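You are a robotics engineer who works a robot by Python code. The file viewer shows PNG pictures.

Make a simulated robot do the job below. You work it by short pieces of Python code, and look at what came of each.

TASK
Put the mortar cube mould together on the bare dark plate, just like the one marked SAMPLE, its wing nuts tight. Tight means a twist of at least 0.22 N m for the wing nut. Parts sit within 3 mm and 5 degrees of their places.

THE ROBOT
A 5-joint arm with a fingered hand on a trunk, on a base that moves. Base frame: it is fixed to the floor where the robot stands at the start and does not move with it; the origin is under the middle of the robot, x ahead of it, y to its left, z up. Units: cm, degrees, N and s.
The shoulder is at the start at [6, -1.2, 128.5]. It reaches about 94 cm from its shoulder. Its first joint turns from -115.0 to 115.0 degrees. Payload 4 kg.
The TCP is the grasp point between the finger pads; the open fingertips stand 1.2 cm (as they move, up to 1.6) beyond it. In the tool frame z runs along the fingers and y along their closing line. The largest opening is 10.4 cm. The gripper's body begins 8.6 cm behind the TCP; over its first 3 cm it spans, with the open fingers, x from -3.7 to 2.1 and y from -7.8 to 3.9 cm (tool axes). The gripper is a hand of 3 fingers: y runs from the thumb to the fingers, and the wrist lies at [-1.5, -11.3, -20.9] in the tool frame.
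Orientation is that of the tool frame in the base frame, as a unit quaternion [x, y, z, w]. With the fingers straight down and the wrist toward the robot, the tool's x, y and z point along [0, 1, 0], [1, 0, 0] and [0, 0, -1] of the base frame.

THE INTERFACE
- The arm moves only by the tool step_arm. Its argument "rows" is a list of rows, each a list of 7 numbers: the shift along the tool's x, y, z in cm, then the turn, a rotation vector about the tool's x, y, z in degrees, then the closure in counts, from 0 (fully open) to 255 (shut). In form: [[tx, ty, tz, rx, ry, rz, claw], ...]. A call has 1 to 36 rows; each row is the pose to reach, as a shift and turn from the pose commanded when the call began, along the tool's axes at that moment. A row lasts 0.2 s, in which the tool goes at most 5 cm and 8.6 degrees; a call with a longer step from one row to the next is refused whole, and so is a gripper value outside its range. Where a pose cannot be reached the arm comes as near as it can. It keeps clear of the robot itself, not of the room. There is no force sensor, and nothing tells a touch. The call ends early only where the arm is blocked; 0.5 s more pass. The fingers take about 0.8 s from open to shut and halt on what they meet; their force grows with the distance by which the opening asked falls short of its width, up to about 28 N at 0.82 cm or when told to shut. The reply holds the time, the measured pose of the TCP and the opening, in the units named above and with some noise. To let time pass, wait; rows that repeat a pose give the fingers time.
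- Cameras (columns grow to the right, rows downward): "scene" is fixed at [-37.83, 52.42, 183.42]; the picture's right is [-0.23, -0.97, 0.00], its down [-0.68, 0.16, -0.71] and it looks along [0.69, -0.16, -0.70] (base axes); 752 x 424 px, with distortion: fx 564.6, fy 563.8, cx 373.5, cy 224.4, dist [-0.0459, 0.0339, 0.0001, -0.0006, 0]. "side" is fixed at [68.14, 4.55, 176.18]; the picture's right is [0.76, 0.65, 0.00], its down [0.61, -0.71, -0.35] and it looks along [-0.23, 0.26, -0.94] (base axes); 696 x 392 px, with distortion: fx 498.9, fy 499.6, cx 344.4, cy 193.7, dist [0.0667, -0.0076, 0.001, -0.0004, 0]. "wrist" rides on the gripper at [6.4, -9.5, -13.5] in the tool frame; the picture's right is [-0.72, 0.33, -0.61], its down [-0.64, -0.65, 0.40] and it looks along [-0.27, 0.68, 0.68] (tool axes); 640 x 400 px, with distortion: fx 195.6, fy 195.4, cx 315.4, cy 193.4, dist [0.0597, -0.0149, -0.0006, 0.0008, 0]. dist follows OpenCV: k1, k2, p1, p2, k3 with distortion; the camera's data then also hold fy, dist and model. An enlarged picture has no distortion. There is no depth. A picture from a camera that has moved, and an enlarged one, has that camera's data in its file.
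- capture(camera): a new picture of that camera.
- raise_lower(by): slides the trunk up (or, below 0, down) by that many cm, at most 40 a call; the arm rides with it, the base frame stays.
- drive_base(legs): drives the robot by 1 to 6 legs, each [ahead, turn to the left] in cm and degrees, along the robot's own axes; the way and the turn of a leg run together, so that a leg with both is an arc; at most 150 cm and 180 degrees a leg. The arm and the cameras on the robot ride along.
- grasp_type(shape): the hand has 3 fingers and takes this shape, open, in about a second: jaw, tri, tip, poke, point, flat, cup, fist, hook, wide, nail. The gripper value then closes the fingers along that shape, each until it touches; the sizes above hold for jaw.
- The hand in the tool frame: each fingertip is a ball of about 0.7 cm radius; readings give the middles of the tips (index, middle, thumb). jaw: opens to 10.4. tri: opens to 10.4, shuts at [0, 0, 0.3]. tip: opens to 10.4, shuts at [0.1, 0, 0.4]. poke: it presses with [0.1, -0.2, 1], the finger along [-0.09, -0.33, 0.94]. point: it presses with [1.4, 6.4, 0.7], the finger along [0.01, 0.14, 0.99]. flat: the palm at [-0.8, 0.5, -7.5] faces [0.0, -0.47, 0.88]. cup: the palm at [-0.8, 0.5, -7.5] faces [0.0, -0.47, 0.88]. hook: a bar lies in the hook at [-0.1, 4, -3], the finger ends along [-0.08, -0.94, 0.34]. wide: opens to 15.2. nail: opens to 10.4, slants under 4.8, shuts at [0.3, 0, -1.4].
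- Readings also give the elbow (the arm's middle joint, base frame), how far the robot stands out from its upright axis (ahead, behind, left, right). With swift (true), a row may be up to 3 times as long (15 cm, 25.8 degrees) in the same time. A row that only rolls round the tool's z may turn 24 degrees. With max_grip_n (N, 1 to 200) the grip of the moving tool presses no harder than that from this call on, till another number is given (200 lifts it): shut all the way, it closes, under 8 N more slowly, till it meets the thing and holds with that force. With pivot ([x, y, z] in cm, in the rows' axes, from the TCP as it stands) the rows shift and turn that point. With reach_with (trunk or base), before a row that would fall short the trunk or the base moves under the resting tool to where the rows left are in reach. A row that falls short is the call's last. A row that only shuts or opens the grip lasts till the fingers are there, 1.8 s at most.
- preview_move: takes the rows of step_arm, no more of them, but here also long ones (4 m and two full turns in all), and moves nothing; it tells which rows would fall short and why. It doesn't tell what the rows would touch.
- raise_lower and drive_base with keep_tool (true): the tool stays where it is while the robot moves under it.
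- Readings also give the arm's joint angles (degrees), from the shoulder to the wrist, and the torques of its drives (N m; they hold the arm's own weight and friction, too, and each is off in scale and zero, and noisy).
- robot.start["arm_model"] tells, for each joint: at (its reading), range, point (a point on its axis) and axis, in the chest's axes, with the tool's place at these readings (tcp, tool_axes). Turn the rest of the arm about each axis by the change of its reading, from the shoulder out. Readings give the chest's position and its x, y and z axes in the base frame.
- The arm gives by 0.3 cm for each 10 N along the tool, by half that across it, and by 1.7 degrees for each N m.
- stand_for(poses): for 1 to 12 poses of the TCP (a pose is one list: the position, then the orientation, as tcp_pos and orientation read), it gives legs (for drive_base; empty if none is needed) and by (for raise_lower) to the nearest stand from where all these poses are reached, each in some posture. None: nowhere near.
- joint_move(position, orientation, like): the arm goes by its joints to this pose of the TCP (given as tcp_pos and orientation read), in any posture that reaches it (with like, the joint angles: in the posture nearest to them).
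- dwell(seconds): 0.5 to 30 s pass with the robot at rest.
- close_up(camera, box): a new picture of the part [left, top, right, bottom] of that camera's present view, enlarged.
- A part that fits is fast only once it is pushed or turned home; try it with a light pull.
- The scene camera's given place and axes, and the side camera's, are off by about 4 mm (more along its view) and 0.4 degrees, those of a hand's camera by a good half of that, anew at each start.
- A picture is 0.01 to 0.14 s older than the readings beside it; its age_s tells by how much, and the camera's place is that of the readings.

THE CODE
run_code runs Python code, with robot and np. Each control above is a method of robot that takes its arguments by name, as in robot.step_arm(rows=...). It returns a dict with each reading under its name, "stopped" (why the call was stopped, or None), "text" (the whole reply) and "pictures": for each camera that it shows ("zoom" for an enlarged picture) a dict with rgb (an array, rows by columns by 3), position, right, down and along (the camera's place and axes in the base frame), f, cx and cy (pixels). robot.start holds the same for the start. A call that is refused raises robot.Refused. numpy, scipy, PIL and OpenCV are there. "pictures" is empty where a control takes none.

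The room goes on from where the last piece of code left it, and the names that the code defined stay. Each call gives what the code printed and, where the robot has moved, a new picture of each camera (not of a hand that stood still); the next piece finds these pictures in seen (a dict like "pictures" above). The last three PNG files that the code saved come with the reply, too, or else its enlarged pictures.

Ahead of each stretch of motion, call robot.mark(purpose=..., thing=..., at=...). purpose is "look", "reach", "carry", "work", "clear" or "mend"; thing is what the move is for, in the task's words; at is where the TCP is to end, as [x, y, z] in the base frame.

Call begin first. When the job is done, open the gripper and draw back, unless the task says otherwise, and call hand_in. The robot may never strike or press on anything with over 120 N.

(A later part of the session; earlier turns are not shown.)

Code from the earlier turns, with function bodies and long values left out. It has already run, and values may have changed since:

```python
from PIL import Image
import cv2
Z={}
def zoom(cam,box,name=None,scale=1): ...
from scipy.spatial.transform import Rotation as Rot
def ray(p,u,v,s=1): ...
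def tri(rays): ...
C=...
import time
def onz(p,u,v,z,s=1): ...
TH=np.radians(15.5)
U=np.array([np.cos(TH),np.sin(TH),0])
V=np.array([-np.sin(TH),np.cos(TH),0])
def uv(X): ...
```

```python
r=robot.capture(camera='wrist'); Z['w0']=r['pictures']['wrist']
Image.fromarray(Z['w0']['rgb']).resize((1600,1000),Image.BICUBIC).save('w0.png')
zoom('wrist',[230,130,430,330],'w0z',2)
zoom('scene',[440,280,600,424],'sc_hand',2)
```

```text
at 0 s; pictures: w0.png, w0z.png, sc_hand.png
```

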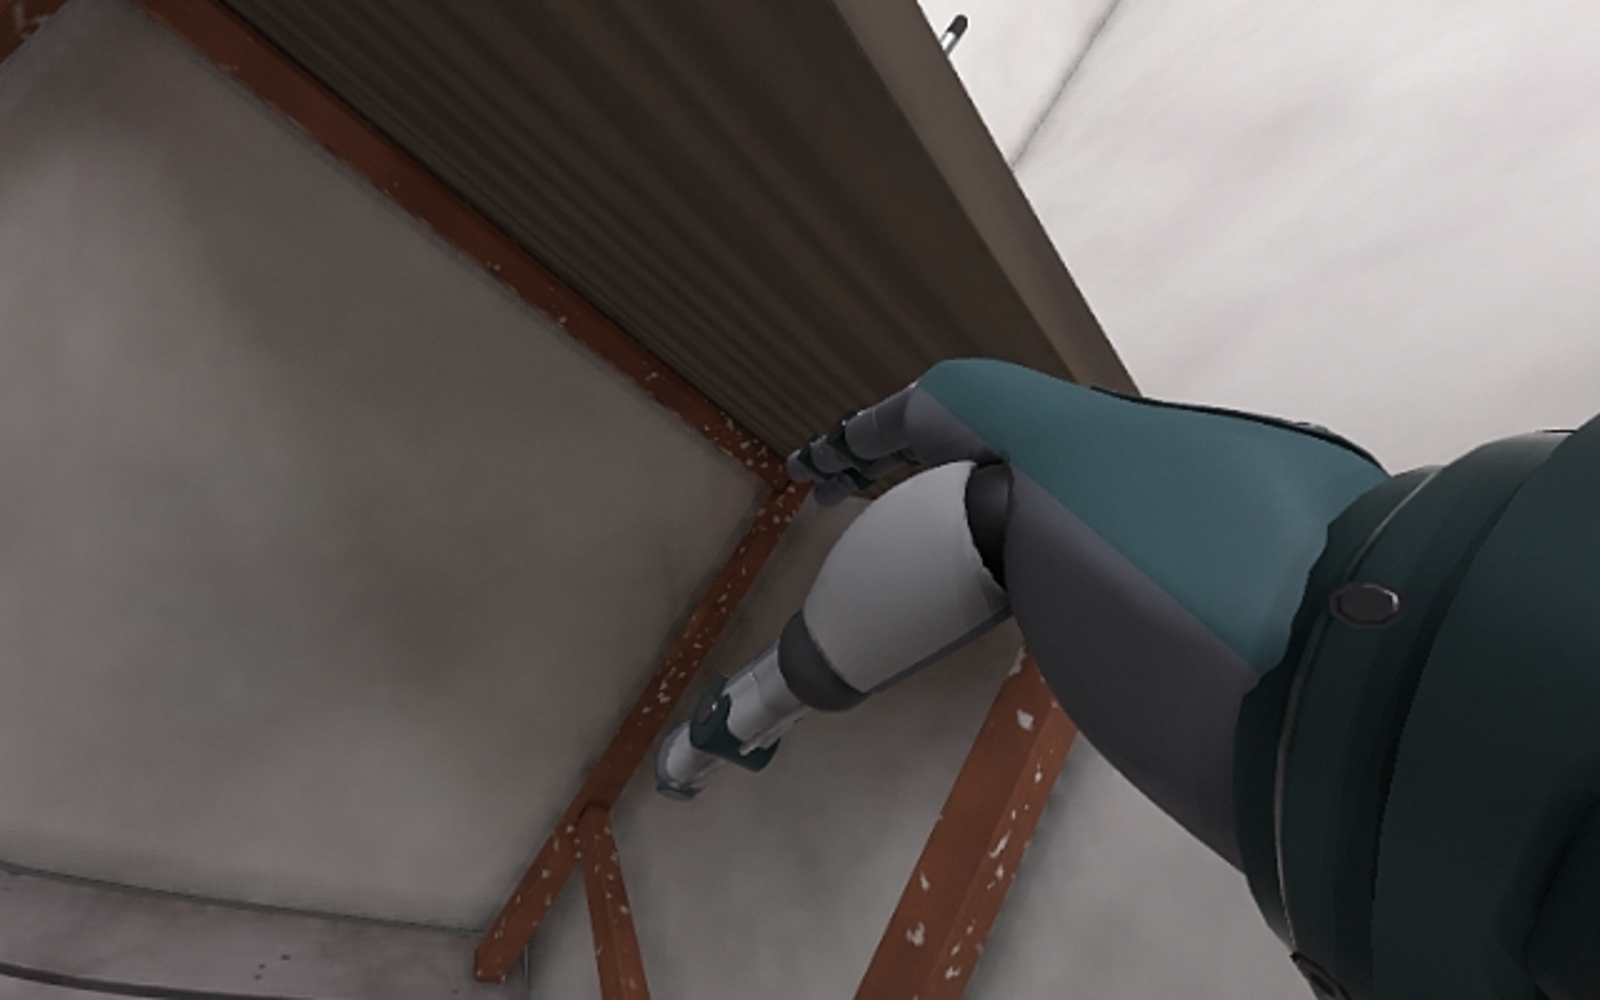

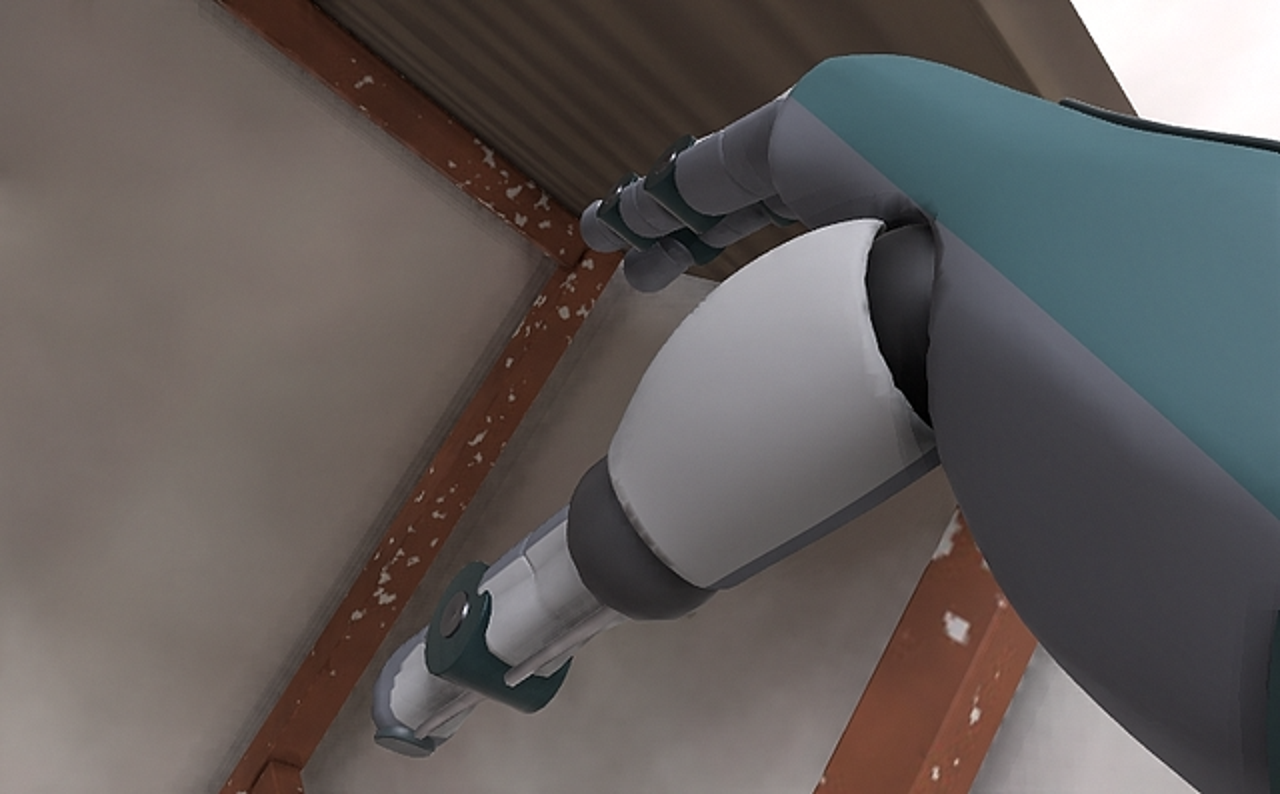

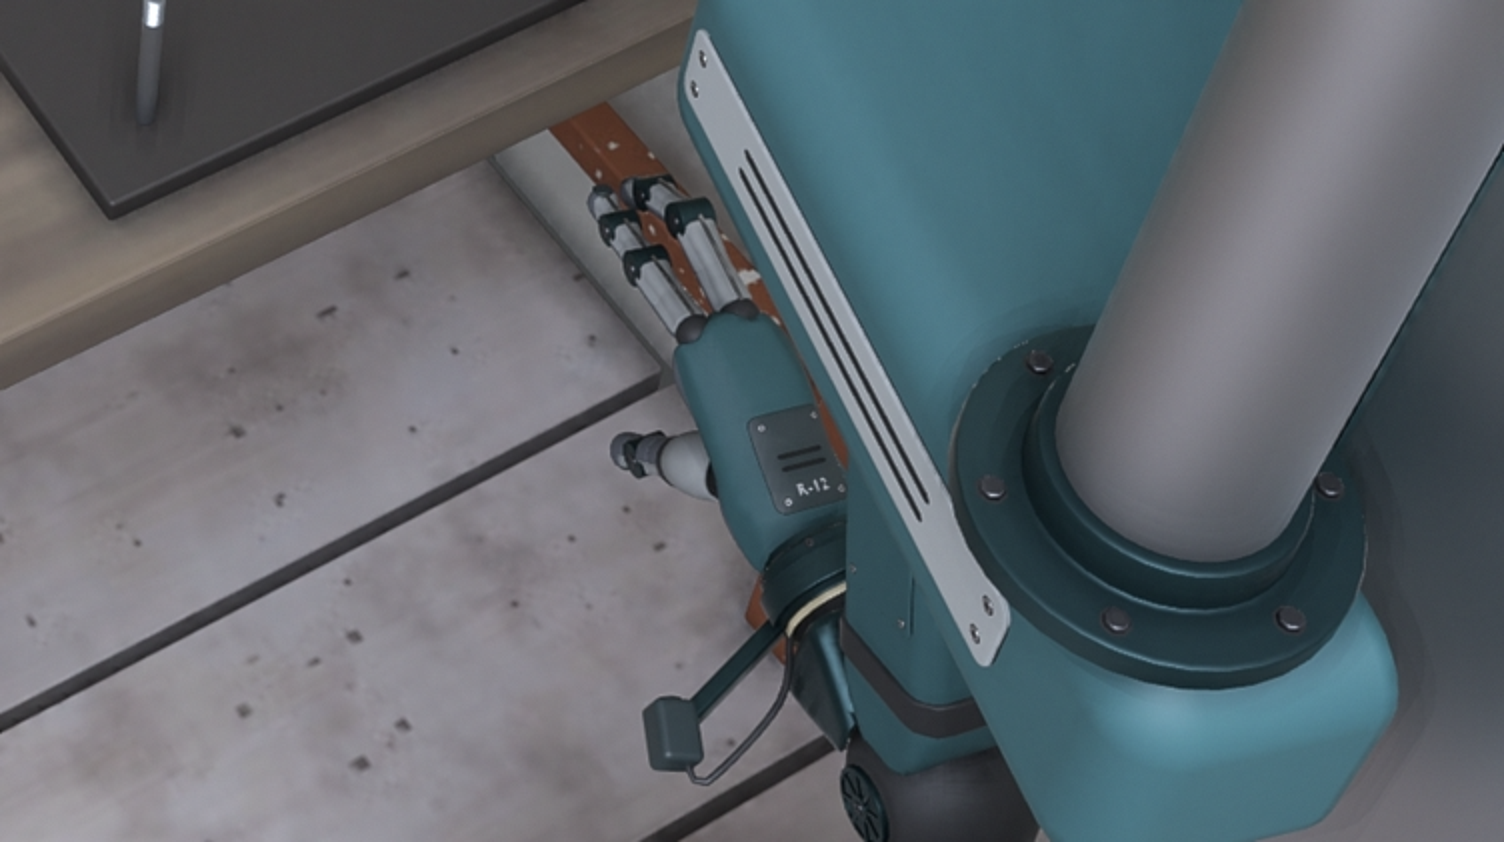

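```python
def onplane(p,u,v,n,c,s=1):
    o,d=ray(p,u,v,s); return o+d*(c-o@n)/(d@n)
w=Z['w0']
print('back right foot',uv(onz(w,476,978,0,2.5)),uv(onz(w,503,981,0,2.5)))
print('floor/wall',uv(onz(w,0,862,0,2.5)),uv(onz(w,525,935,0,2.5)))
for uu in (36.5,38,40):
  print(uu,[uv(onplane(w,a,b,U,uu,2.5)) for a,b in [(968,985),(1075,735),(925,985),(1053,695)]])
for vv in (-33,-35):
  print('v',vv,[uv(onplane(w,a,b,V,vv,2.5)) for a,b in [(858,995),(1025,650),(925,985),(1053,695),(595,810),(620,995)]])
for uu in (36.5,38,40):
  print('FL',uu,[uv(onplane(Z['sc_l'],a,b,U,uu,2)) for a,b in [(930,772),(990,745),(1003,842),(952,842)]])
print('FL side', [uv(onplane(Z['sc_l'],a,b,V,50,2)) for a,b in [(895,740),(925,842),(830,625),(862,730),(760,420)]])
for vv in (65,67,70):
  print('t2 leg',vv,[uv(onplane(Z['side_r'],a,b,V,vv,2)) for a,b in [(668,5),(703,10),(672,120),(1003,125),(1030,135),(980,175)]])
for zz in (76,80): print('t2 edge',[uv(onz(Z['side_r'],a,b,zz,2)) for a,b in [(735,0),(1054,120)]],[uv(onz(Z['sc_r'],a,b,zz,2)) for a,b in [(294,575),(395,842)]])
print('leg3',[uv(onz(Z['side_r'],a,b,0,2)) for a,b in [(280,55),(302,45)]])
```

```text
back right foot [ 87.61 -33.99   0.  ] [ 87.53 -37.54  -0.  ]
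floor/wall [93.76 13.05  0.  ] [ 94.43 -40.65   0.  ]
36.5 [array([ 36.5 , -33.38,  48.48]), array([ 36.5 , -33.  ,  63.63]), array([ 36.5 , -29.49,  48.07]), array([ 36.5 , -29.02,  64.79])]
38 [array([ 38.  , -36.59,  47.32]), array([ 38.  , -36.17,  63.82]), array([ 38.  , -32.35,  46.88]), array([ 38.  , -31.84,  65.08])]
40 [array([ 40.  , -40.86,  45.78]), array([ 40.  , -40.39,  64.07]), array([ 40.  , -36.16,  45.29]), array([ 40.  , -35.59,  65.47])]
v -33 [array([ 41.66, -33.  ,  42.73]), array([ 41.62, -33.  ,  67.16]), array([ 38.34, -33.  ,  46.61]), array([ 38.62, -33.  ,  65.2 ]), array([ 83.19, -33.  ,  24.64]), array([ 61.17, -33.  ,  23.57])]
v -35 [array([ 42.9 , -35.  ,  41.68]), array([ 42.85, -35.  ,  67.48]), array([ 39.39, -35.  ,  45.78]), array([ 39.68, -35.  ,  65.41]), array([ 86.75, -35.  ,  22.58]), array([ 63.49, -35.  ,  21.45])]
FL 36.5 [array([36.5 , 51.47, 76.68]), array([36.5 , 47.12, 76.47]), array([36.5 , 47.59, 62.51]), array([36.5 , 51.19, 66.13])]
FL 38 [array([38.  , 51.23, 73.96]), array([38.  , 46.78, 73.75]), array([38.  , 47.26, 59.44]), array([38.  , 50.95, 63.15])]
FL 40 [array([40.  , 50.92, 70.34]), array([40.  , 46.32, 70.12]), array([40.  , 46.82, 55.34]), array([40.  , 50.63, 59.17])]
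FL side [array([60.97, 50.  , 40.5 ]), array([59.75, 50.  , 22.43]), array([87.32, 50.  , 23.14]), array([87.05, 50.  ,  1.09]), array([94.96, 50.  , 49.92])]
t2 leg 65 [array([23.94, 65.  , 73.55]), array([28.87, 65.  , 75.08]), array([23.58, 65.  , 48.83]), array([68.41, 65.  , 75.04]), array([71.77, 65.  , 75.1 ]), array([68.45, 65.  , 64.14])]
t2 leg 67 [array([22.85, 67.  , 70.95]), array([27.91, 67.  , 72.52]), array([22.48, 67.  , 45.6 ]), array([68.45, 67.  , 72.48]), array([71.9 , 67.  , 72.54]), array([68.49, 67.  , 61.3 ])]
t2 leg 70 [array([21.22, 70.  , 67.04]), array([26.46, 70.  , 68.67]), array([20.84, 70.  , 40.75]), array([68.51, 70.  , 68.63]), array([72.08, 70.  , 68.69]), array([68.55, 70.  , 57.04])]
t2 edge [array([32.15, 67.37, 76.  ]), array([73.61, 67.49, 76.  ])] [array([77.62, 64.3 , 76.  ]), array([37.95, 63.84, 76.  ])]
t2 edge [array([33.54, 64.13, 80.  ]), array([73.34, 64.25, 80.  ])] [array([73.9 , 64.16, 80.  ]), array([35.7 , 63.72, 80.  ])]
leg3 [array([-75.85,  74.16,   0.  ]), array([-73.05,  78.37,   0.  ])]
at 0 s; pictures: none, as the robot has not moved
```

```python
def vint(a,b):
    (o1,d1),(o2,d2)=a,b
    s=np.linalg.solve(np.array([d1[:2],-d2[:2]]).T,(o2-o1)[:2]); return o1+d1*s[0],o2+d2*s[1]
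for px in [(205,205),(300,303),(388,397)]:
    print(vint(ray(Z['side_r'],*px,2),ray(Z['sc_r'],1290,538,2)))
X,_=vint(ray(Z['sc_r'],1290,538,2),ray(Z['side_r'],300,303,2))
print('rear',onz(Z['sc_r'],1393,668,X[2],2))
for px in [(0,388),(255,522),(160,262),(345,447),(400,405),(262,530)]:
    print(px,onplane(Z['side_r'],*px,np.array([1,0,0.]),X[0],2))
# arm model
am=robot.start['arm_model']
JI=[0,1,3,5,6]
q0=np.array(am['at'])[JI]; PT=np.array(am['point'])[JI]; AX=np.array(am['axis'])[JI]; AX/=np.linalg.norm(AX,axis=1)[:,None]
RNG=np.array(am['range'])[JI]
T0=np.array(am['tcp']); R0=np.array(am['tool_axes']).T
u_,s_,vt_=np.linalg.svd(R0);R0=u_@vt_
def fk(q,full=False):
    R=np.eye(3);t=np.zeros(3);pts=[]
    for i in range(5):
        pts.append(R@PT[i]+t)
        Ri=Rot.from_rotvec(AX[i]*np.radians(q[i]-q0[i])).as_matrix()
        t=R@(PT[i]-Ri@PT[i])+t;R=R@Ri
    if full: return R@T0+t,R@R0,pts
    return R@T0+t,R@R0
print('roll axis in tool',R0.T@AX[4],'wrist in tool',R0.T@(PT[3]-T0),'rollpt',R0.T@(PT[4]-T0))
print('links',np.linalg.norm(PT[2]-PT[1]),np.linalg.norm(PT[3]-PT[2]))
s=robot.start
print(fk(np.array(s['joint angles'])[JI])[0]+np.array(s['chest position']),s['tcp_pos'])
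print(Rot.from_matrix(fk(np.array(s['joint angles'])[JI])[1]).as_quat().round(4).tolist(),s['orientation'])
print(fk([0,90,2,0,0],True))
r=robot.preview_move(rows=[[0,0,-5,0,0,0,0]]);print(r)
```

```text
(array([-5.81, 11.03, 85.96]), array([ -5.81,  11.03, 135.87]))
(array([-6.25, 11.6 , 60.72]), array([ -6.25,  11.6 , 136.52]))
(array([-6.6 , 12.05, 23.79]), array([ -6.6 ,  12.05, 137.04]))
rear [-15.05  11.66 136.52]
(0, 388) [ -6.25 -15.05  84.33]
(255, 522) [ -6.25 -15.18  25.34]
(160, 262) [-6.25  3.84 83.26]
(345, 447) [-6.25  1.81 22.34]
(400, 405) [-6.25 12.61 19.32]
(262, 530) [ -6.25 -15.77  21.68]
roll axis in tool [-0.   0.6  0.8] wrist in tool [ -1.5  -11.35 -20.92] rollpt [ -1.51  -7.14 -15.34]
links 34.14163880073715 35.66240036789447
[34.9   2.72 61.44] [34.94, 2.63, 61.55]
[0.6134, 0.6276, 0.3801, 0.2925] [0.613, 0.627, 0.38, 0.292]
(array([98.91,  1.49, -5.57]), array([[-0.  ,  0.63,  0.78],
       [ 1.  , -0.  ,  0.  ],
       [ 0.  ,  0.78, -0.63]]), [array([ 6.  , -0.01, -9.99]), array([ 6.  , -0.01,  0.01]), array([39.94, -0.02, -3.73]), array([75.51, -0.01, -1.22]), array([82.5 , -0.02, -1.46])])
{'stopped': None, 'text': 'would fall short: row 1 (row 1: joint 4 at its end (1 is at the shoulder); short by 5.0 cm and 0.0 degrees; no clear posture reaches the last pose from here; with reach_with the robot looks for a place from which the rows are in reach)\nfingertips at the last pose, as now bent (base frame): [[34.2, 2.5, 69.0], [34.4, 0.8, 68.9], [27.7, 2.4, 59.2]]', 'would fall short': 'row 1 (row 1: joint 4 at its end (1 is at the shoulder); short by 5.0 cm and 0.0 degrees; no clear posture reaches the last pose from here; with reach_with the robot looks for a place from which the rows are in reach)', 'fingertips at the last pose, as now bent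 (base frame)': [[34.2, 2.5, 69.0], [34.4, 0.8, 68.9], [27.7, 2.4, 59.2]], 'pictures': {}}
at 0 s; pictures: scene, wrist, side
```

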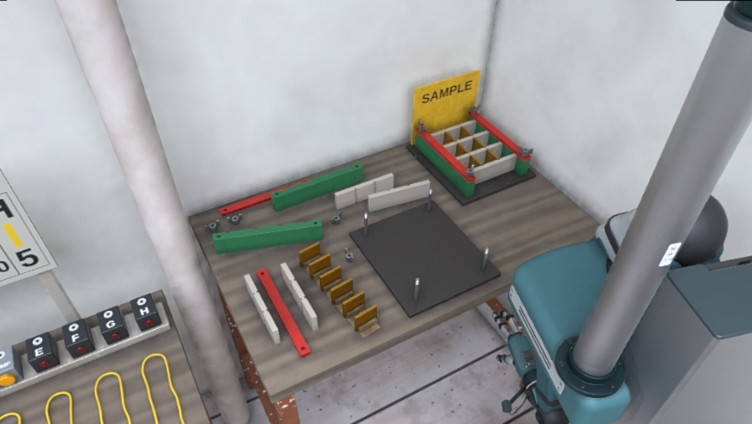

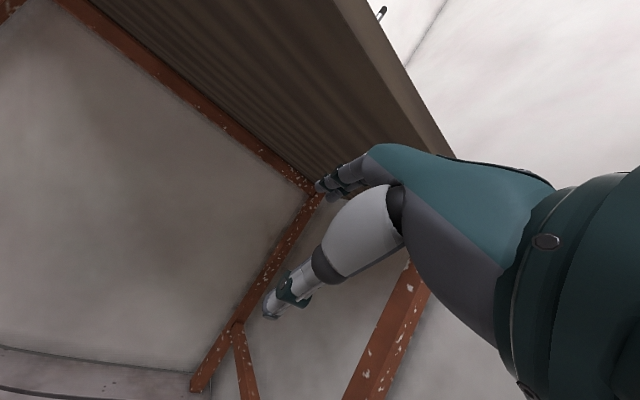

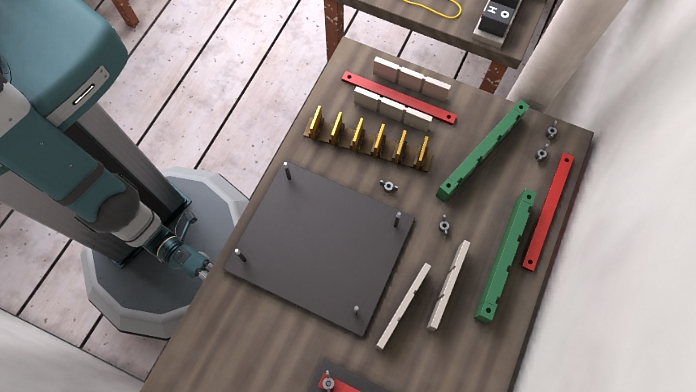

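```python
CAMSZ={'scene':(752,424),'side':(696,392),'wrist':(640,400)}
CAMF={'scene':564.6,'side':498.9,'wrist':195.6}
def mosaic(cam,box,zf=6.0):
    W,H=CAMSZ[cam]; tw,th=W/zf,H/zf
    l,t,r_,b=box
    nx=max(1,int(np.ceil((r_-l)/(tw*0.86))));ny=max(1,int(np.ceil((b-t)/(th*0.86))))
    tiles=[]
    for j in range(ny):
        for i in range(nx):
            cx=l+(r_-l)*(i+.5)/nx;cy=t+(b-t)*(j+.5)/ny
            x0=min(max(0,cx-tw/2),W-tw);y0=min(max(0,cy-th/2),H-th)
            bx=[int(round(x0)),int(round(y0)),int(round(x0))+int(tw),int(round(y0))+int(th)]
            tiles.append(robot.close_up(camera=cam,box=bx)['pictures']['zoom'])
    if len(tiles)==1: return tiles[0]
    F=float(np.median([p['f'] for p in tiles]))
    xs=[];ys=[]
    for p in tiles:
        h,w=p['rgb'].shape[:2]
        xs+=[(0-p['cx'])/p['f']*F,(w-1-p['cx'])/p['f']*F];ys+=[(0-p['cy'])/p['f']*F,(h-1-p['cy'])/p['f']*F]
    x0,y0=np.floor(min(xs)),np.floor(min(ys));Wm,Hm=int(max(xs)-x0)+1,int(max(ys)-y0)+1
    acc=np.zeros((Hm,Wm,3),np.float32);ws=np.zeros((Hm,Wm),np.float32)
    for p in tiles:
        h,w=p['rgb'].shape[:2];k=F/p['f']
        M=np.array([[k,0,-p['cx']*k-x0],[0,k,-p['cy']*k-y0]])
        wy=np.minimum(np.arange(h)+1,h-np.arange(h));wx=np.minimum(np.arange(w)+1,w-np.arange(w))
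        wt=np.minimum(np.minimum.outer(wy,wx),40).astype(np.float32)**2
        wi=cv2.warpAffine(wt,M,(Wm,Hm));im=cv2.warpAffine(p['rgb'].astype(np.float32),M,(Wm,Hm),flags=cv2.INTER_CUBIC,borderMode=cv2.BORDER_REPLICATE)
        acc+=im*wi[...,None];ws+=wi
    out={k:np.mean([np.array(p[k],float) for p in tiles],0) for k in('position','right','down','along')}
    out.update(rgb=np.clip(acc/np.maximum(ws,1e-6)[...,None],0,255).astype(np.uint8),f=F,cx=-x0,cy=-y0,tiles=[(p['f'],p['cx'],p['cy'],p['rgb'].shape) for p in tiles])
    return out
t0=time.time()
Z['M_side']=mosaic('side',[210,30,600,392]);print(time.time()-t0)
Z['M_scene']=mosaic('scene',[185,100,545,380]);print(time.time()-t0)
for k in('M_side','M_scene'):
    print(Z[k]['rgb'].shape,Z[k]['f'],Z[k]['cx'],Z[k]['cy'],Z[k]['tiles'][:3])
Image.fromarray(Z['M_side']['rgb']).resize((1200,1100)).save('ms.png')
r=robot.capture(camera='side');print(r.keys())
```

```text
44.20474028587341
75.38633179664612
(2202, 2433, 3) 3000.9 860.0 1021.0 [(3012.2, 859.5, 1022.2, (390, 696, 3)), (3003.2, 278.4, 1020.9, (390, 696, 3)), (3008.4, -307.5, 1020.4, (390, 696, 3))]
(1768, 2380, 3) 3365.0 1244.0 790.0 [(3347.8, 1234.2, 785.8, (421, 752, 3)), (3364.2, 698.7, 787.0, (421, 752, 3)), (3364.2, 160.2, 787.0, (421, 752, 3))]
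dict_keys(['stopped', 'text', 'taken', 'pictures'])
at 0 s; pictures: ms.png
```

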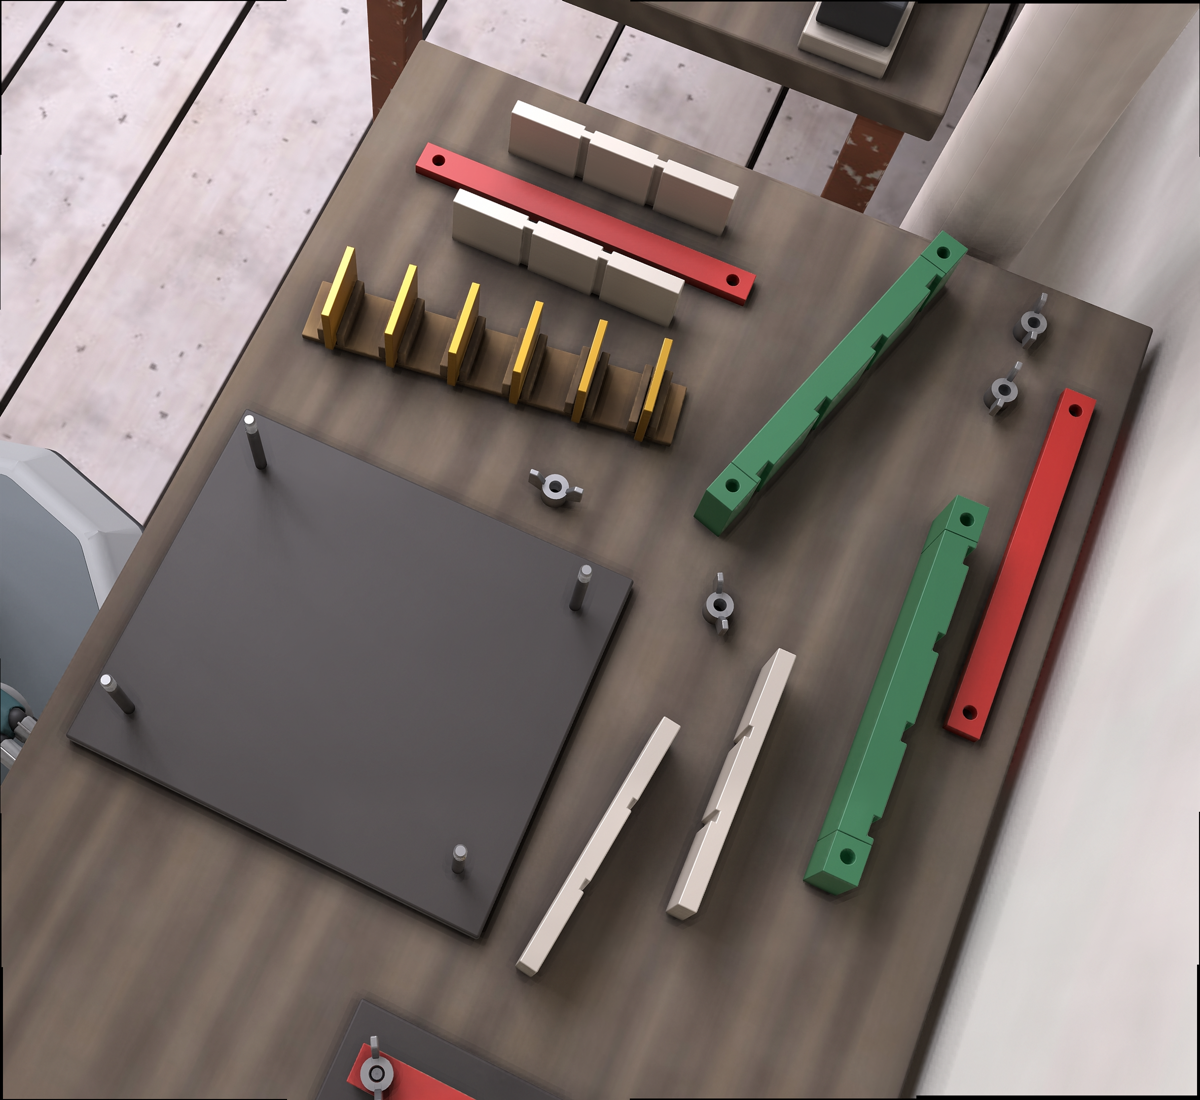

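```python
RB=np.array([U,V,[0,0,1.]])   # base -> table frame
def T2(a,b): 
    X,e=tri([ray(Z[a[0]],a[1],a[2],2),ray(Z[b[0]],b[1],b[2],2)]);return RB@X
sa=[((330,341),(285,460)),((439,373),(397,491)),((550,404),(510,525)),((662,436),(623,558)),((775,468),(738,591)),((890,501),(855,626))]
sc=[((994,520),(1120,452)),((920,438),(1046,369)),((851,356),(975,291)),((785,279),(907,216)),((720,204),(842,145)),((659,133),(778,75))]
for a,b in zip(sa,sc): print('div',T2(('side_a',*a[0]),('sc_c',*b[0])),T2(('side_a',*a[1]),('sc_c',*b[1])))
for a,b in [((521,240),(733,526)),((511,260),(763,513)),((918,400),(548,204)),((909,421),(575,196)),((623,85),(499,609)),((614,103),(529,597)),((1013,236),(329,273)),((1004,255),(358,264))]:
    print('mid',T2(('side_a',*a),('sc_c',*b)))
for a,b in [((552,360),('sc_a',418,107)),((575,373),('sc_a',410,93)),((336,718),('sc_a',779,15)),((720,261),('sc_b',1043,285)),((745,272),('sc_b',1031,269)),((571,630),('sc_b',1442,143)),((597,643),('sc_b',1427,128))]:
    print('end',T2(('side_d',*a),b))
for a,b in [((985,38),(604,304)),((1030,55),(584,269)),((836,608),(1204,56)),((787,590),(1229,86))]:
    print('g2',T2(('side_d',*a),('sc_b',*b)))
for a,b in [((465,158),(668,753)),((445,195),(726,727)),((1044,389),(402,246)),((1026,430),(455,228))]:
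    print('r1',T2(('side_a',*a),('sc_c',*b)))
```

```text
div [40.29 30.51 87.98] [40.93 25.23 87.76]
div [44.7  31.11 87.92] [45.37 25.81 87.89]
div [49.13 31.67 88.01] [49.84 26.36 87.88]
div [53.55 32.23 88.03] [54.25 26.92 87.94]
div [57.98 32.81 88.09] [58.67 27.51 87.95]
div [62.42 33.38 88.09] [63.16 28.07 87.97]
mid [44.9  38.28 87.19]
mid [44.9  37.19 87.26]
mid [61.75 38.29 87.32]
mid [61.73 37.26 87.27]
mid [45.58 46.67 87.18]
mid [45.58 45.64 87.21]
mid [62.43 46.7  87.36]
mid [62.38 45.65 87.38]
end [71.66 10.12 87.55]
end [72.69 10.   87.5 ]
end [69.38 -6.63 87.48]
end [76.46 17.08 87.53]
end [77.56 17.07 87.48]
end [76.37  0.33 87.66]
end [77.5   0.33 87.58]
g2 [83.39 31.49 87.4 ]
g2 [85.36 31.48 87.57]
g2 [85.6   5.67 87.49]
g2 [83.66  5.57 87.3 ]
r1 [40.12 43.22 83.19]
r1 [40.12 41.12 83.27]
r1 [65.91 43.2  83.41]
r1 [65.87 41.1  83.39]
at 0 s; pictures: none, as the robot has not moved
```

```python
from scipy.optimize import least_squares
from scipy.ndimage import map_coordinates, gaussian_filter
def camT(p,corr=None):
    """camera in table frame: C, Rc (rows right,down,along)"""
    Rc=np.array([p['right'],p['down'],p['along']],float)
    a,_,b=np.linalg.svd(Rc);Rc=(a@b)@RB.T;Cc=RB@np.array(p['position'],float)
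    if corr is not None:
        Cc=Cc+Rc.T@corr[:3];Rc=Rot.from_rotvec(np.radians(corr[3:])).as_matrix()@Rc
    return dict(C=Cc,R=Rc,f=p['f'],cx=p['cx'],cy=p['cy'],fy=p.get('fy',p['f']),dist=p.get('dist'),rgb=p['rgb'])
def proj(c,X):
    Y=(np.asarray(X,float)-c['C'])@c['R'].T
    x=Y[...,0]/Y[...,2];y=Y[...,1]/Y[...,2]
    if c.get('dist') is not None:
        k1,k2,p1,p2,k3=c['dist'];r2=x*x+y*y;k=1+k1*r2+k2*r2*r2
        x,y=x*k+2*p1*x*y+p2*(r2+2*x*x),y*k+p1*(r2+2*y*y)+2*p2*x*y
    return np.stack([x*c['f']+c['cx'],y*c['fy']+c['cy']],-1)
def cray(c,px,py):
    x=(px-c['cx'])/c['f'];y=(py-c['cy'])/c['fy']
    if c.get('dist') is not None:
        x,y=cv2.undistortPoints(np.array([[[x,y]]],float),np.eye(3),np.array(c['dist'],float))[0,0]
    d=c['R'].T@np.array([x,y,1.]);return c['C'],d/np.linalg.norm(d)
def cz(c,px,py,z):
    o,d=cray(c,px,py);return o+d*(z-o[2])/d[2]
def Rz(a): return Rot.from_euler('z',a,degrees=True).as_matrix()
def Rx(a): return Rot.from_euler('x',a,degrees=True).as_matrix()
def Ry(a): return Rot.from_euler('y',a,degrees=True).as_matrix()
# box: (centre, R, dims)
def box_samples(box,Cc,step=0.35,bottom=True):
    """unit-cube sample coords + edge axis of edges facing camera"""
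    c,R,d=box;d=np.array(d,float);cl=R.T@(Cc-c);out=[]
    for ax in range(3):
        a,b=[i for i in range(3) if i!=ax]
        for sa_ in(-1,1):
            for sb in(-1,1):
                va=cl[a]*sa_>d[a]/2;vb=cl[b]*sb>d[b]/2
                if not(va or vb):continue
                if not bottom and((a==2 and sa_<0)or(b==2 and sb<0)):continue
                n=max(2,int(d[ax]/step));n=min(n,30)
                for t in (np.arange(n)+.5)/n*0.9-0.45:
                    s=np.zeros(3);s[ax]=t;s[a]=sa_/2;s[b]=sb/2;out.append((*s,ax))
    return np.array(out)
def box_pts(box,S):
    c,R,d=box;return c+(S[:,:3]*np.array(d))@R.T
def occluded(P,Cc,boxes,grow=0.1):
    occ=np.zeros(len(P),bool)
    for c,R,d in boxes:
        o=(P-c)@R;e=R.T@(Cc-c);dv=e-o;dv[np.abs(dv)<1e-9]=1e-9;h=np.array(d)/2+grow
        t1=(-h-o)/dv;t2=(h-o)/dv;tn=np.minimum(t1,t2).max(1);tf=np.maximum(t1,t2).min(1)
        occ|=(tn<tf)&(tn>0.002)&(tn<1)
    return occ
def prep(c,sig=1.0):
    if 'g' not in c: c['g']=np.stack([gaussian_filter(np.sqrt(c['rgb'][...,i].astype(np.float32))*16,sig) for i in range(3)])
    return c
def search(c,p,n,rad,thr=2.0):
    prep(c);ts=np.arange(-rad-1,rad+1.01,0.5);tg=np.stack([-n[:,1],n[:,0]],1)
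    prof=0
    for off in(-2,0,2):
        Q=p[:,None,:]+ts[None,:,None]*n[:,None,:]+off*tg[:,None,:]
        prof=prof+np.stack([map_coordinates(c['g'][i],[Q[...,1],Q[...,0]],order=1,mode='nearest') for i in range(3)],-1)/3
    g=np.linalg.norm(prof[:,2:]-prof[:,:-2],axis=-1);t=ts[1:-1]
    gw=g*np.exp(-0.5*(t/(rad*0.9))**2)
    k=np.clip(gw[:,1:-1].argmax(1)+1,1,len(t)-2);i=np.arange(len(p))
    a,b,cc=g[i,k-1],g[i,k],g[i,k+1];den=a-2*b+cc
    dt=np.where(den<-1e-6,0.5*(a-cc)/np.minimum(den,-1e-6),0).clip(-1,1)
    H,W=c['rgb'].shape[:2]
    ok=(b>thr)&(b>=a)&(b>=cc)&(p[:,0]>rad+3)&(p[:,0]<W-rad-3)&(p[:,1]>rad+3)&(p[:,1]<H-rad-3)
    return p+n*(t[k]+dt*0.5)[:,None],ok,b
def edge_meas(c,box,others,rad,step=0.35,bottom=True,thr=2.0):
    S=box_samples(box,c['C'],step,bottom);P=box_pts(box,S)
    keep=~occluded(P,c['C'],others)&(((P-c['C'])@c['R'][2])>1);S=S[keep];P=P[keep]
    if len(S)==0: return S,np.zeros((0,2)),np.zeros((0,2))
    p=proj(c,P);tg=proj(c,P+0.05*box[1][:,S[:,3].astype(int)].T)-p;tg/=np.linalg.norm(tg,axis=1)[:,None]
    n=np.stack([-tg[:,1],tg[:,0]],1);m,ok,_=search(c,p,n,rad,thr)
    return S[ok],m[ok],n[ok]
def draw_box(img,c,box,col=(0,255,255),s=1,off=(0,0),alledges=False):
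    cc,R,d=box;d=np.array(d,float);cl=R.T@(c['C']-cc)
    for ax in range(3):
        a,b=[i for i in range(3) if i!=ax]
        for sa_ in(-1,1):
            for sb in(-1,1):
                if not alledges and not(cl[a]*sa_>d[a]/2 or cl[b]*sb>d[b]/2):continue
                S=np.zeros((12,3));S[:,ax]=np.linspace(-.5,.5,12);S[:,a]=sa_/2;S[:,b]=sb/2
                P=box_pts(box,S);P=P[((P-c['C'])@c['R'][2])>1]
                if len(P)<2: continue
                q=((proj(c,P)-off+.5)*s-.5).clip(-2e4,2e4)
                cv2.polylines(img,[np.round(q*16).astype(np.int32)],False,col,1,cv2.LINE_AA,4)
par=dict(zt=82.4,H=5.0,gL=25.8,gW=2.0,gH=5.0,wL=16.8,wT=1.1,dL=5.35,dT=0.5,dH=5.0,dz=0.5,rL=25.8,rW=2.1,rH=0.9,pL=28.6,pW=24.7,pH=1.0)
objs={'g1':['g',73.46,36.89,72.4],'g2':['g',84.4,18.6,90.1],'r1':['r',53.0,42.15,0],'r2':['r',89.4,31.35,90],
'm1':['w',53.3,37.75,0],'m2':['w',54.0,46.17,0],'e1':['w',71.03,1.68,82.2],'e2':['w',76.97,8.7,90],'plate':['p',52.3,6.2,0]}
for i,(a,b) in enumerate([(40.61,27.87),(45.03,28.46),(49.48,29.02),(53.9,29.58),(58.33,30.16),(62.79,30.72)]): objs['d%d'%i]=['d',a,b,97.4]
def mkbox(par,o):
    k,x,y,a=o;zt=par['zt']
    d={'g':(par['gL'],par['gW'],par['gH']),'w':(par['wL'],par['wT'],par['H']),'d':(par['dL'],par['dT'],par['dH']),'r':(par['rL'],par['rW'],par['rH']),'p':(par['pL'],par['pW'],par['pH'])}[k]
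    return np.array([x,y,zt+d[2]/2+(par['dz'] if k=='d' else 0)]),Rz(a),d
CORR={'side':np.zeros(6),'scene':np.zeros(6)}
base={k:prep(camT(Z['M_'+k]),1.2) for k in CORR}
def getc(k,corr):
    c=camT(Z['M_'+k],corr);c['g']=base[k]['g'];return c
pk=list(par);ok_=list(objs)
def pack(): return np.r_[CORR['side'],CORR['scene'],[par[k] for k in pk],np.ravel([objs[k][1:] for k in ok_])]
def unpack(x):
    cr={'side':x[:6],'scene':x[6:12]};p=dict(zip(pk,x[12:12+len(pk)]));o={k:[objs[k][0],*x[12+len(pk)+3*i:15+len(pk)+3*i]] for i,k in enumerate(ok_)};return cr,p,o
x=pack();xinit=x.copy()
for rad in(9,6,4,3):
    cr,p,o=unpack(x);bx={k:mkbox(p,o[k]) for k in o};meas=[]
    for cn in cr:
        c=getc(cn,cr[cn])
        for k in o:
            S,m,n=edge_meas(c,bx[k],[bx[j] for j in bx if j!=k],rad,bottom=(k[0]!='d'))
            if k[0]=='d': 
                kk=S[:,2]>-0.1;S,m,n=S[kk],m[kk],n[kk]
            meas.append((cn,k,S,m,n))
    def res(x):
        cr,p,o=unpack(x);cs={cn:getc(cn,cr[cn]) for cn in cr};r=[]
        for cn,k,S,m,n in meas: r.append(((proj(cs[cn],box_pts(mkbox(p,o[k]),S))-m)*n).sum(1)*0.3)
        r.append(x[:12]/np.array([.3,.3,.45,.3,.3,.3]*2)*0.25);r.append([(p['dH']-p['H'])*20])
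        return np.concatenate(r)
    sol=least_squares(res,x,loss='soft_l1',f_scale=0.3);x=sol.x
    print(rad,len(sol.fun),np.median(np.abs(sol.fun))/0.3)
CORR,par,objs=unpack(x)
print(CORR);print({k:round(v,3) for k,v in par.items()})
for k in objs: print(k,np.array(objs[k][1:]))
for cn in CORR:
    c=getc(cn,CORR[cn]);im=c['rgb'].copy()
    for k in objs: draw_box(im,c,mkbox(par,objs[k]))
    Image.fromarray(im[150:1400,700:2300] if cn=='side' else im[350:1700,100:1700]).save('ov_%s.png'%cn)
```

```text
9 2706 0.3602558495334666
6 2798 0.3086455094663482
4 2624 0.2796970480356459
3 2428 0.2515252169685539
{'side': array([-0.02, -0.04, -0.41,  0.02,  0.07, -0.05]), 'scene': array([-0.02,  0.11,  0.25,  0.07,  0.06,  0.05])}
{'zt': np.float64(82.176), 'H': np.float64(4.898), 'gL': np.float64(25.932), 'gW': np.float64(2.176), 'gH': np.float64(4.899), 'wL': np.float64(16.93), 'wT': np.float64(1.173), 'dL': np.float64(5.445), 'dT': np.float64(0.565), 'dH': np.float64(4.898), 'dz': np.float64(0.632), 'rL': np.float64(25.953), 'rW': np.float64(2.189), 'rH': np.float64(0.918), 'pL': np.float64(28.909), 'pW': np.float64(24.936), 'pH': np.float64(0.959)}
g1 [73.46 37.06 72.5 ]
g2 [84.53 18.7  90.41]
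r1 [52.94 42.31  0.07]
r2 [89.49 31.46 89.84]
m1 [53.22 37.93  0.05]
m2 [53.94 46.32  0.29]
e1 [71.08  1.75 82.42]
e2 [77.08  8.77 90.09]
plate [52.25  6.22  0.14]
d0 [40.41 28.08 97.52]
d1 [44.87 28.65 97.53]
d2 [49.34 29.22 97.41]
d3 [53.78 29.8  97.44]
d4 [58.24 30.37 97.44]
d5 [62.69 30.95 97.05]
at 0 s; pictures: ov_side.png, ov_scene.png
```

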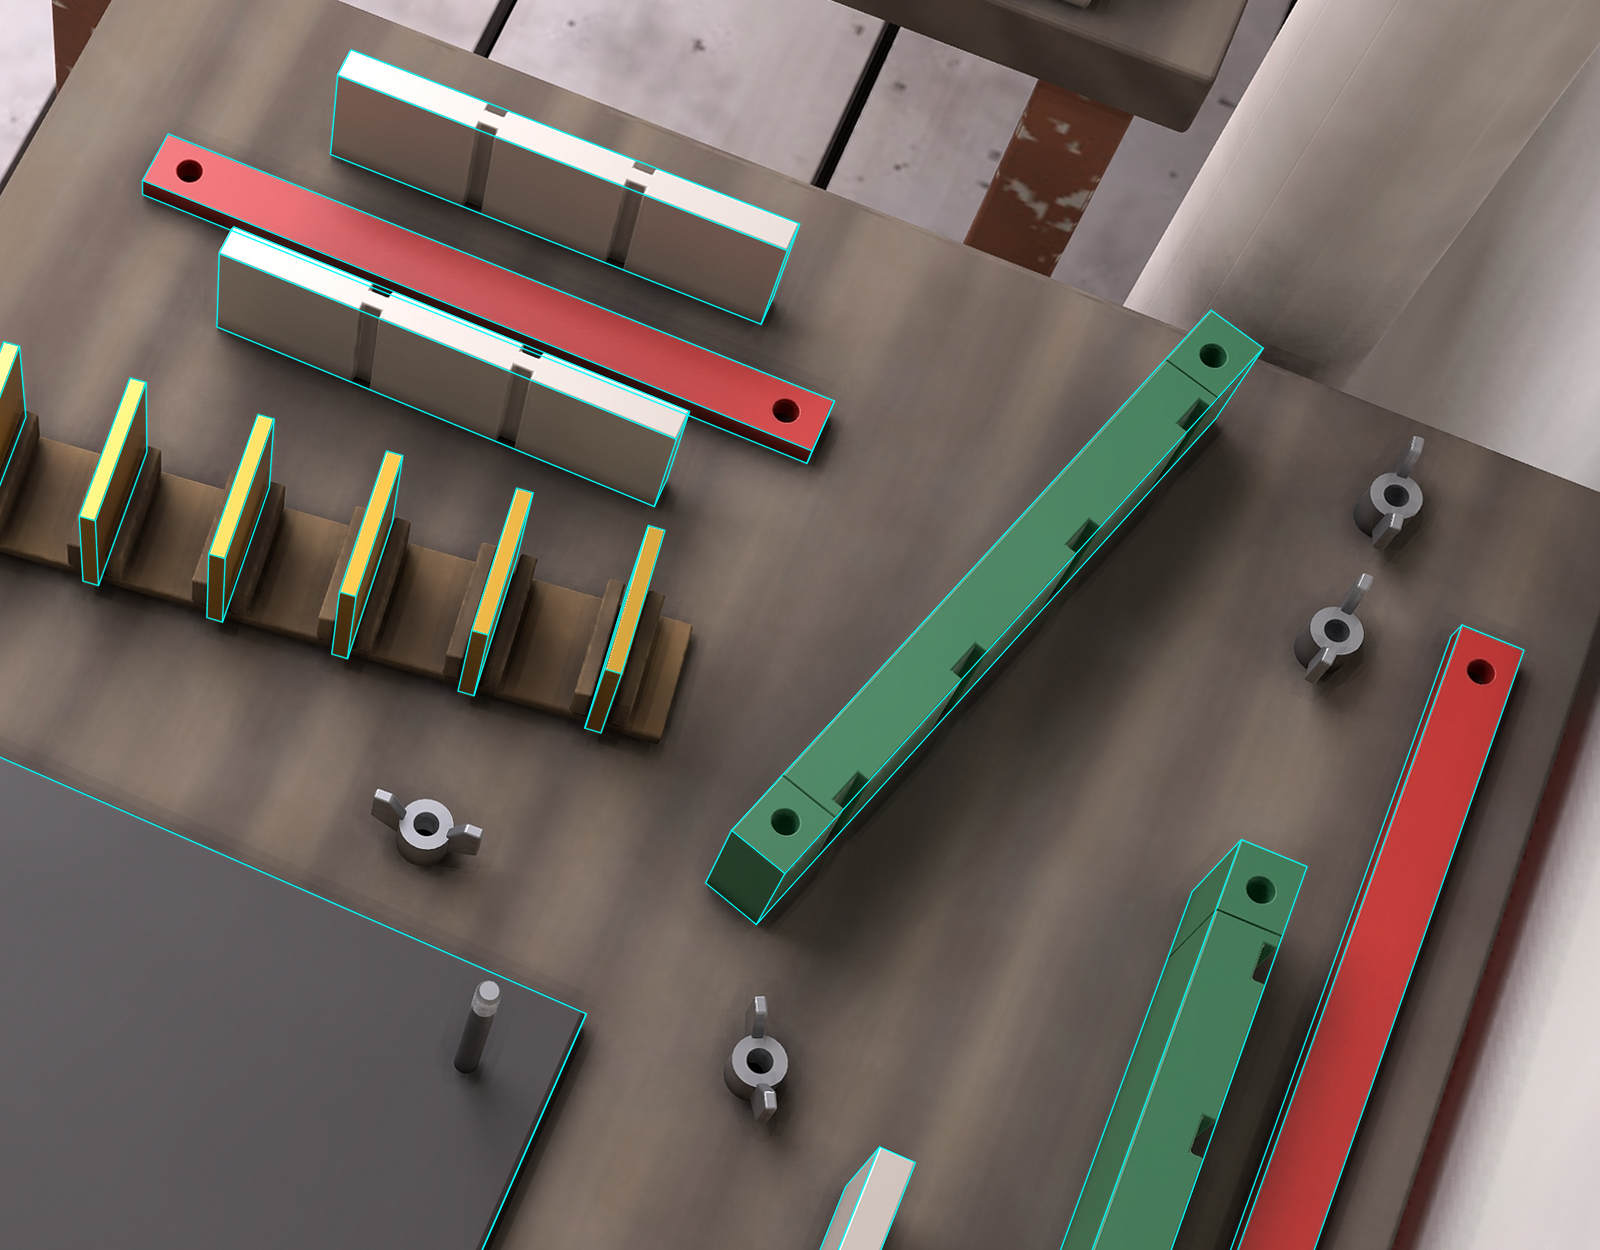

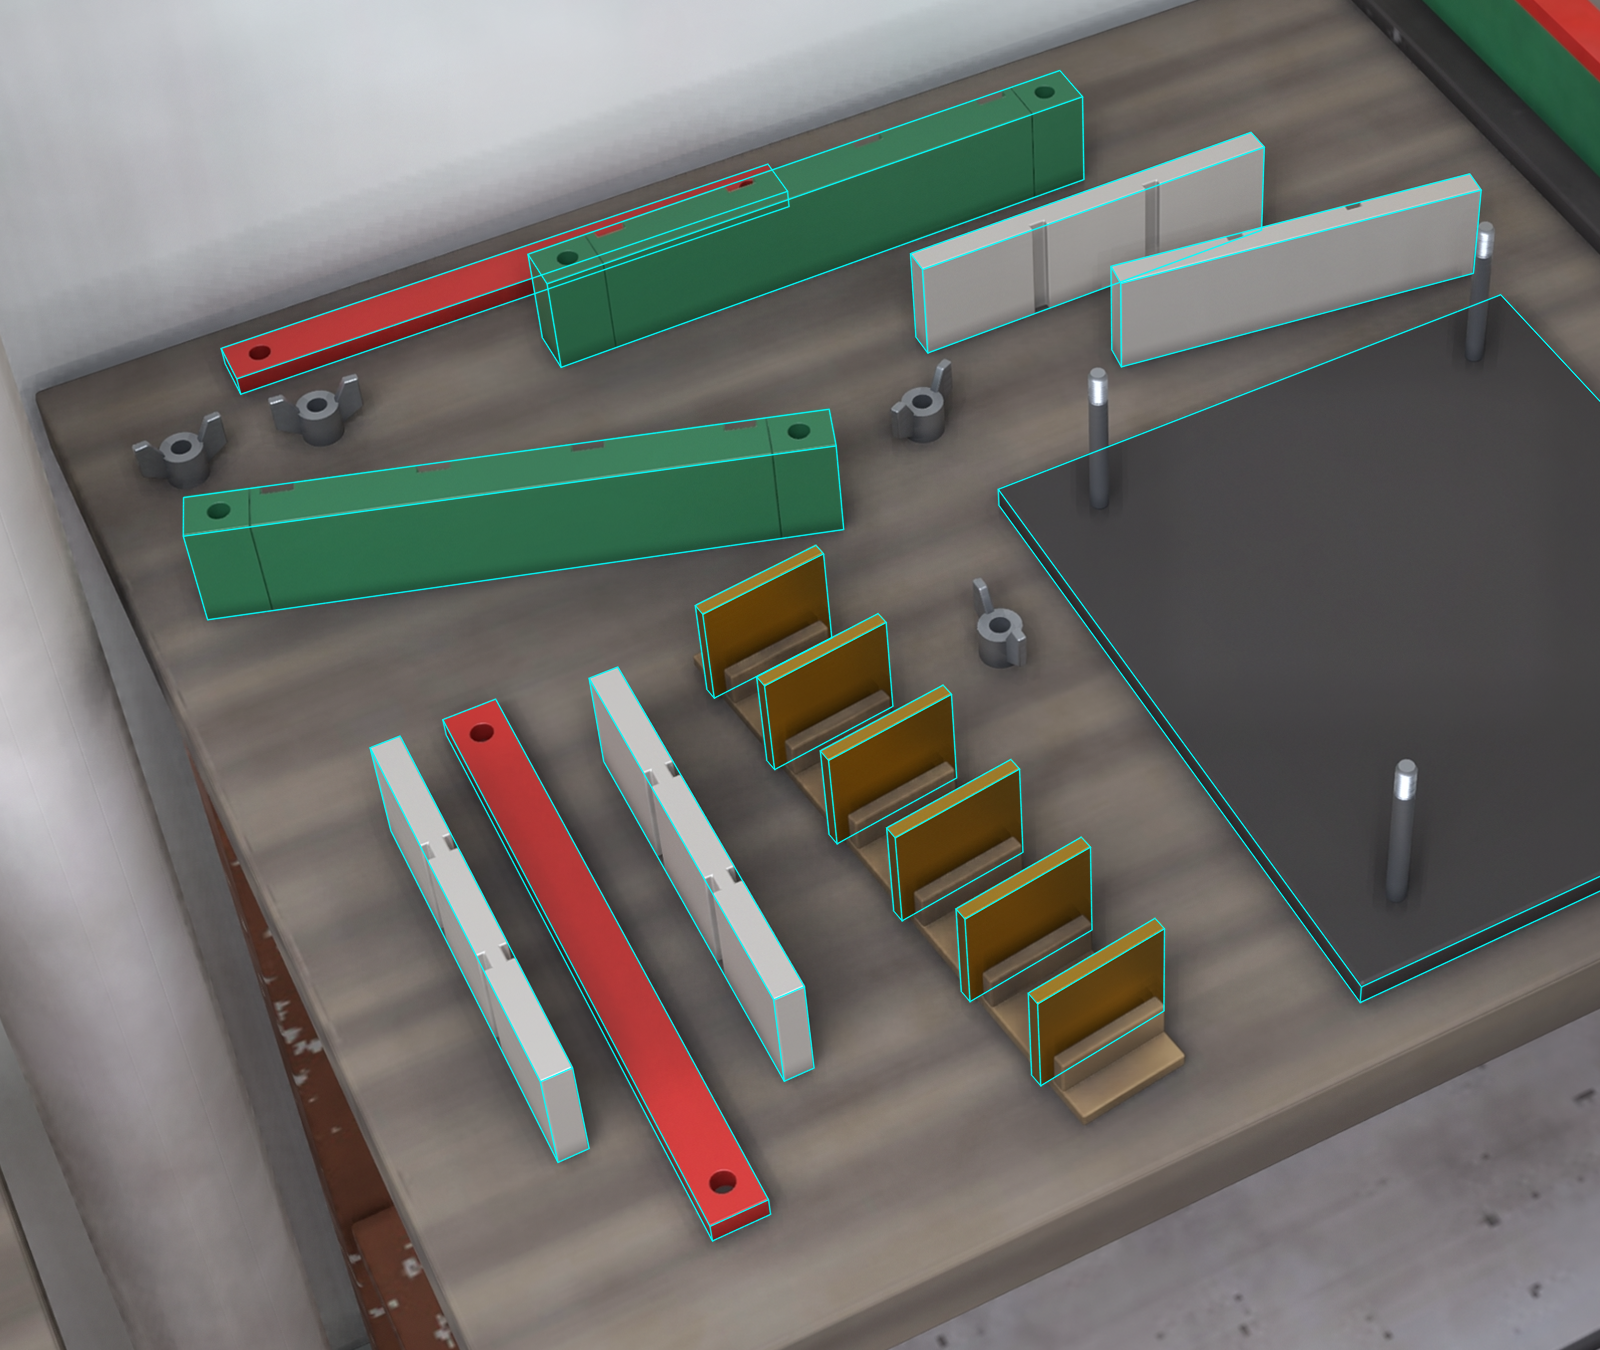

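```python
def ortho(c,org,ex,ey,xr,yr,ppc=60,grid=True):
    xs=np.arange(xr[0],xr[1],1/ppc);ys=np.arange(yr[1],yr[0],-1/ppc)
    P=np.array(org)+xs[None,:,None]*np.array(ex)+ys[:,None,None]*np.array(ey)
    q=proj(c,P).astype(np.float32);im=cv2.remap(c['rgb'],q[...,0],q[...,1],cv2.INTER_CUBIC)
    if grid:
        for gx in np.arange(np.ceil(xr[0]),xr[1]):
            X=int(round((gx-xr[0])*ppc));im[:8,X]=(255,255,0);im[-8:,X]=(255,255,0);cv2.putText(im,'%d'%gx,(X+2,20),0,0.4,(255,255,0),1)
        for gy in np.arange(np.ceil(yr[0]),yr[1]):
            Y=min(int(round((yr[1]-gy)*ppc)),im.shape[0]-1);im[Y,:8]=(255,255,0);im[Y,-8:]=(255,255,0);cv2.putText(im,'%d'%gy,(10,Y+4),0,0.4,(255,255,0),1)
    return im
def stack(ims,ax=0):
    m=max(i.shape[1-ax] for i in ims)
    return np.concatenate([np.pad(i,((0,4 if ax==0 else m-i.shape[0]),(0,m-i.shape[1] if ax==0 else 4),(0,0))) for i in ims],ax)
def show(im,name='v.png'): Image.fromarray(im).save(name)
cs0=getc('side',CORR['side']);cc0=getc('scene',CORR['scene'])
ims=[]
for k in('g1','g2','r2','e1','m1'):
    c,R,d=mkbox(par,objs[k]);ims.append(ortho(cs0,c+[0,0,d[2]/2],R[:,0],R[:,1],(-13.5,13.5),(-1.5,1.5),60))
show(stack(ims),'o1.png')
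ims=[]
for p in[(59.4,22.3),(72.4,19.4),(84.5,42),(84.8,47.8)]:
    ims.append(ortho(cs0,[*p,par['zt']+1.6],[1,0,0],[0,1,0],(-3,3),(-3,3),65))
a=stack(ims,1);ims=[]
for p in[(40.7,15.4),(63.8,15.4),(63.8,-2.95),(40.7,-2.95)]:
    ims.append(ortho(cs0,[*p,90.75],[1,0,0],[0,1,0],(-1.5,1.5),(-1.5,1.5),130))
b=stack(ims,1);ims=[]
for p in[(40.7,15.4),(63.8,15.4),(63.8,-2.95),(40.7,-2.95),(84.5,42),(84.8,47.8)]:
    dd=np.array([*p,0])-cc0['C'];dd[2]=0;dd/=np.linalg.norm(dd)
    ims.append(ortho(cc0,[*p,par['zt']],np.cross(dd,[0,0,1]),[0,0,1],(-1.5,1.5) if p[0]<80 else(-3,3),(-1,10),55))
show(stack([a,b,stack(ims,1)]),'o2.png')
```

```text
at 0 s; pictures: o1.png, o2.png
```

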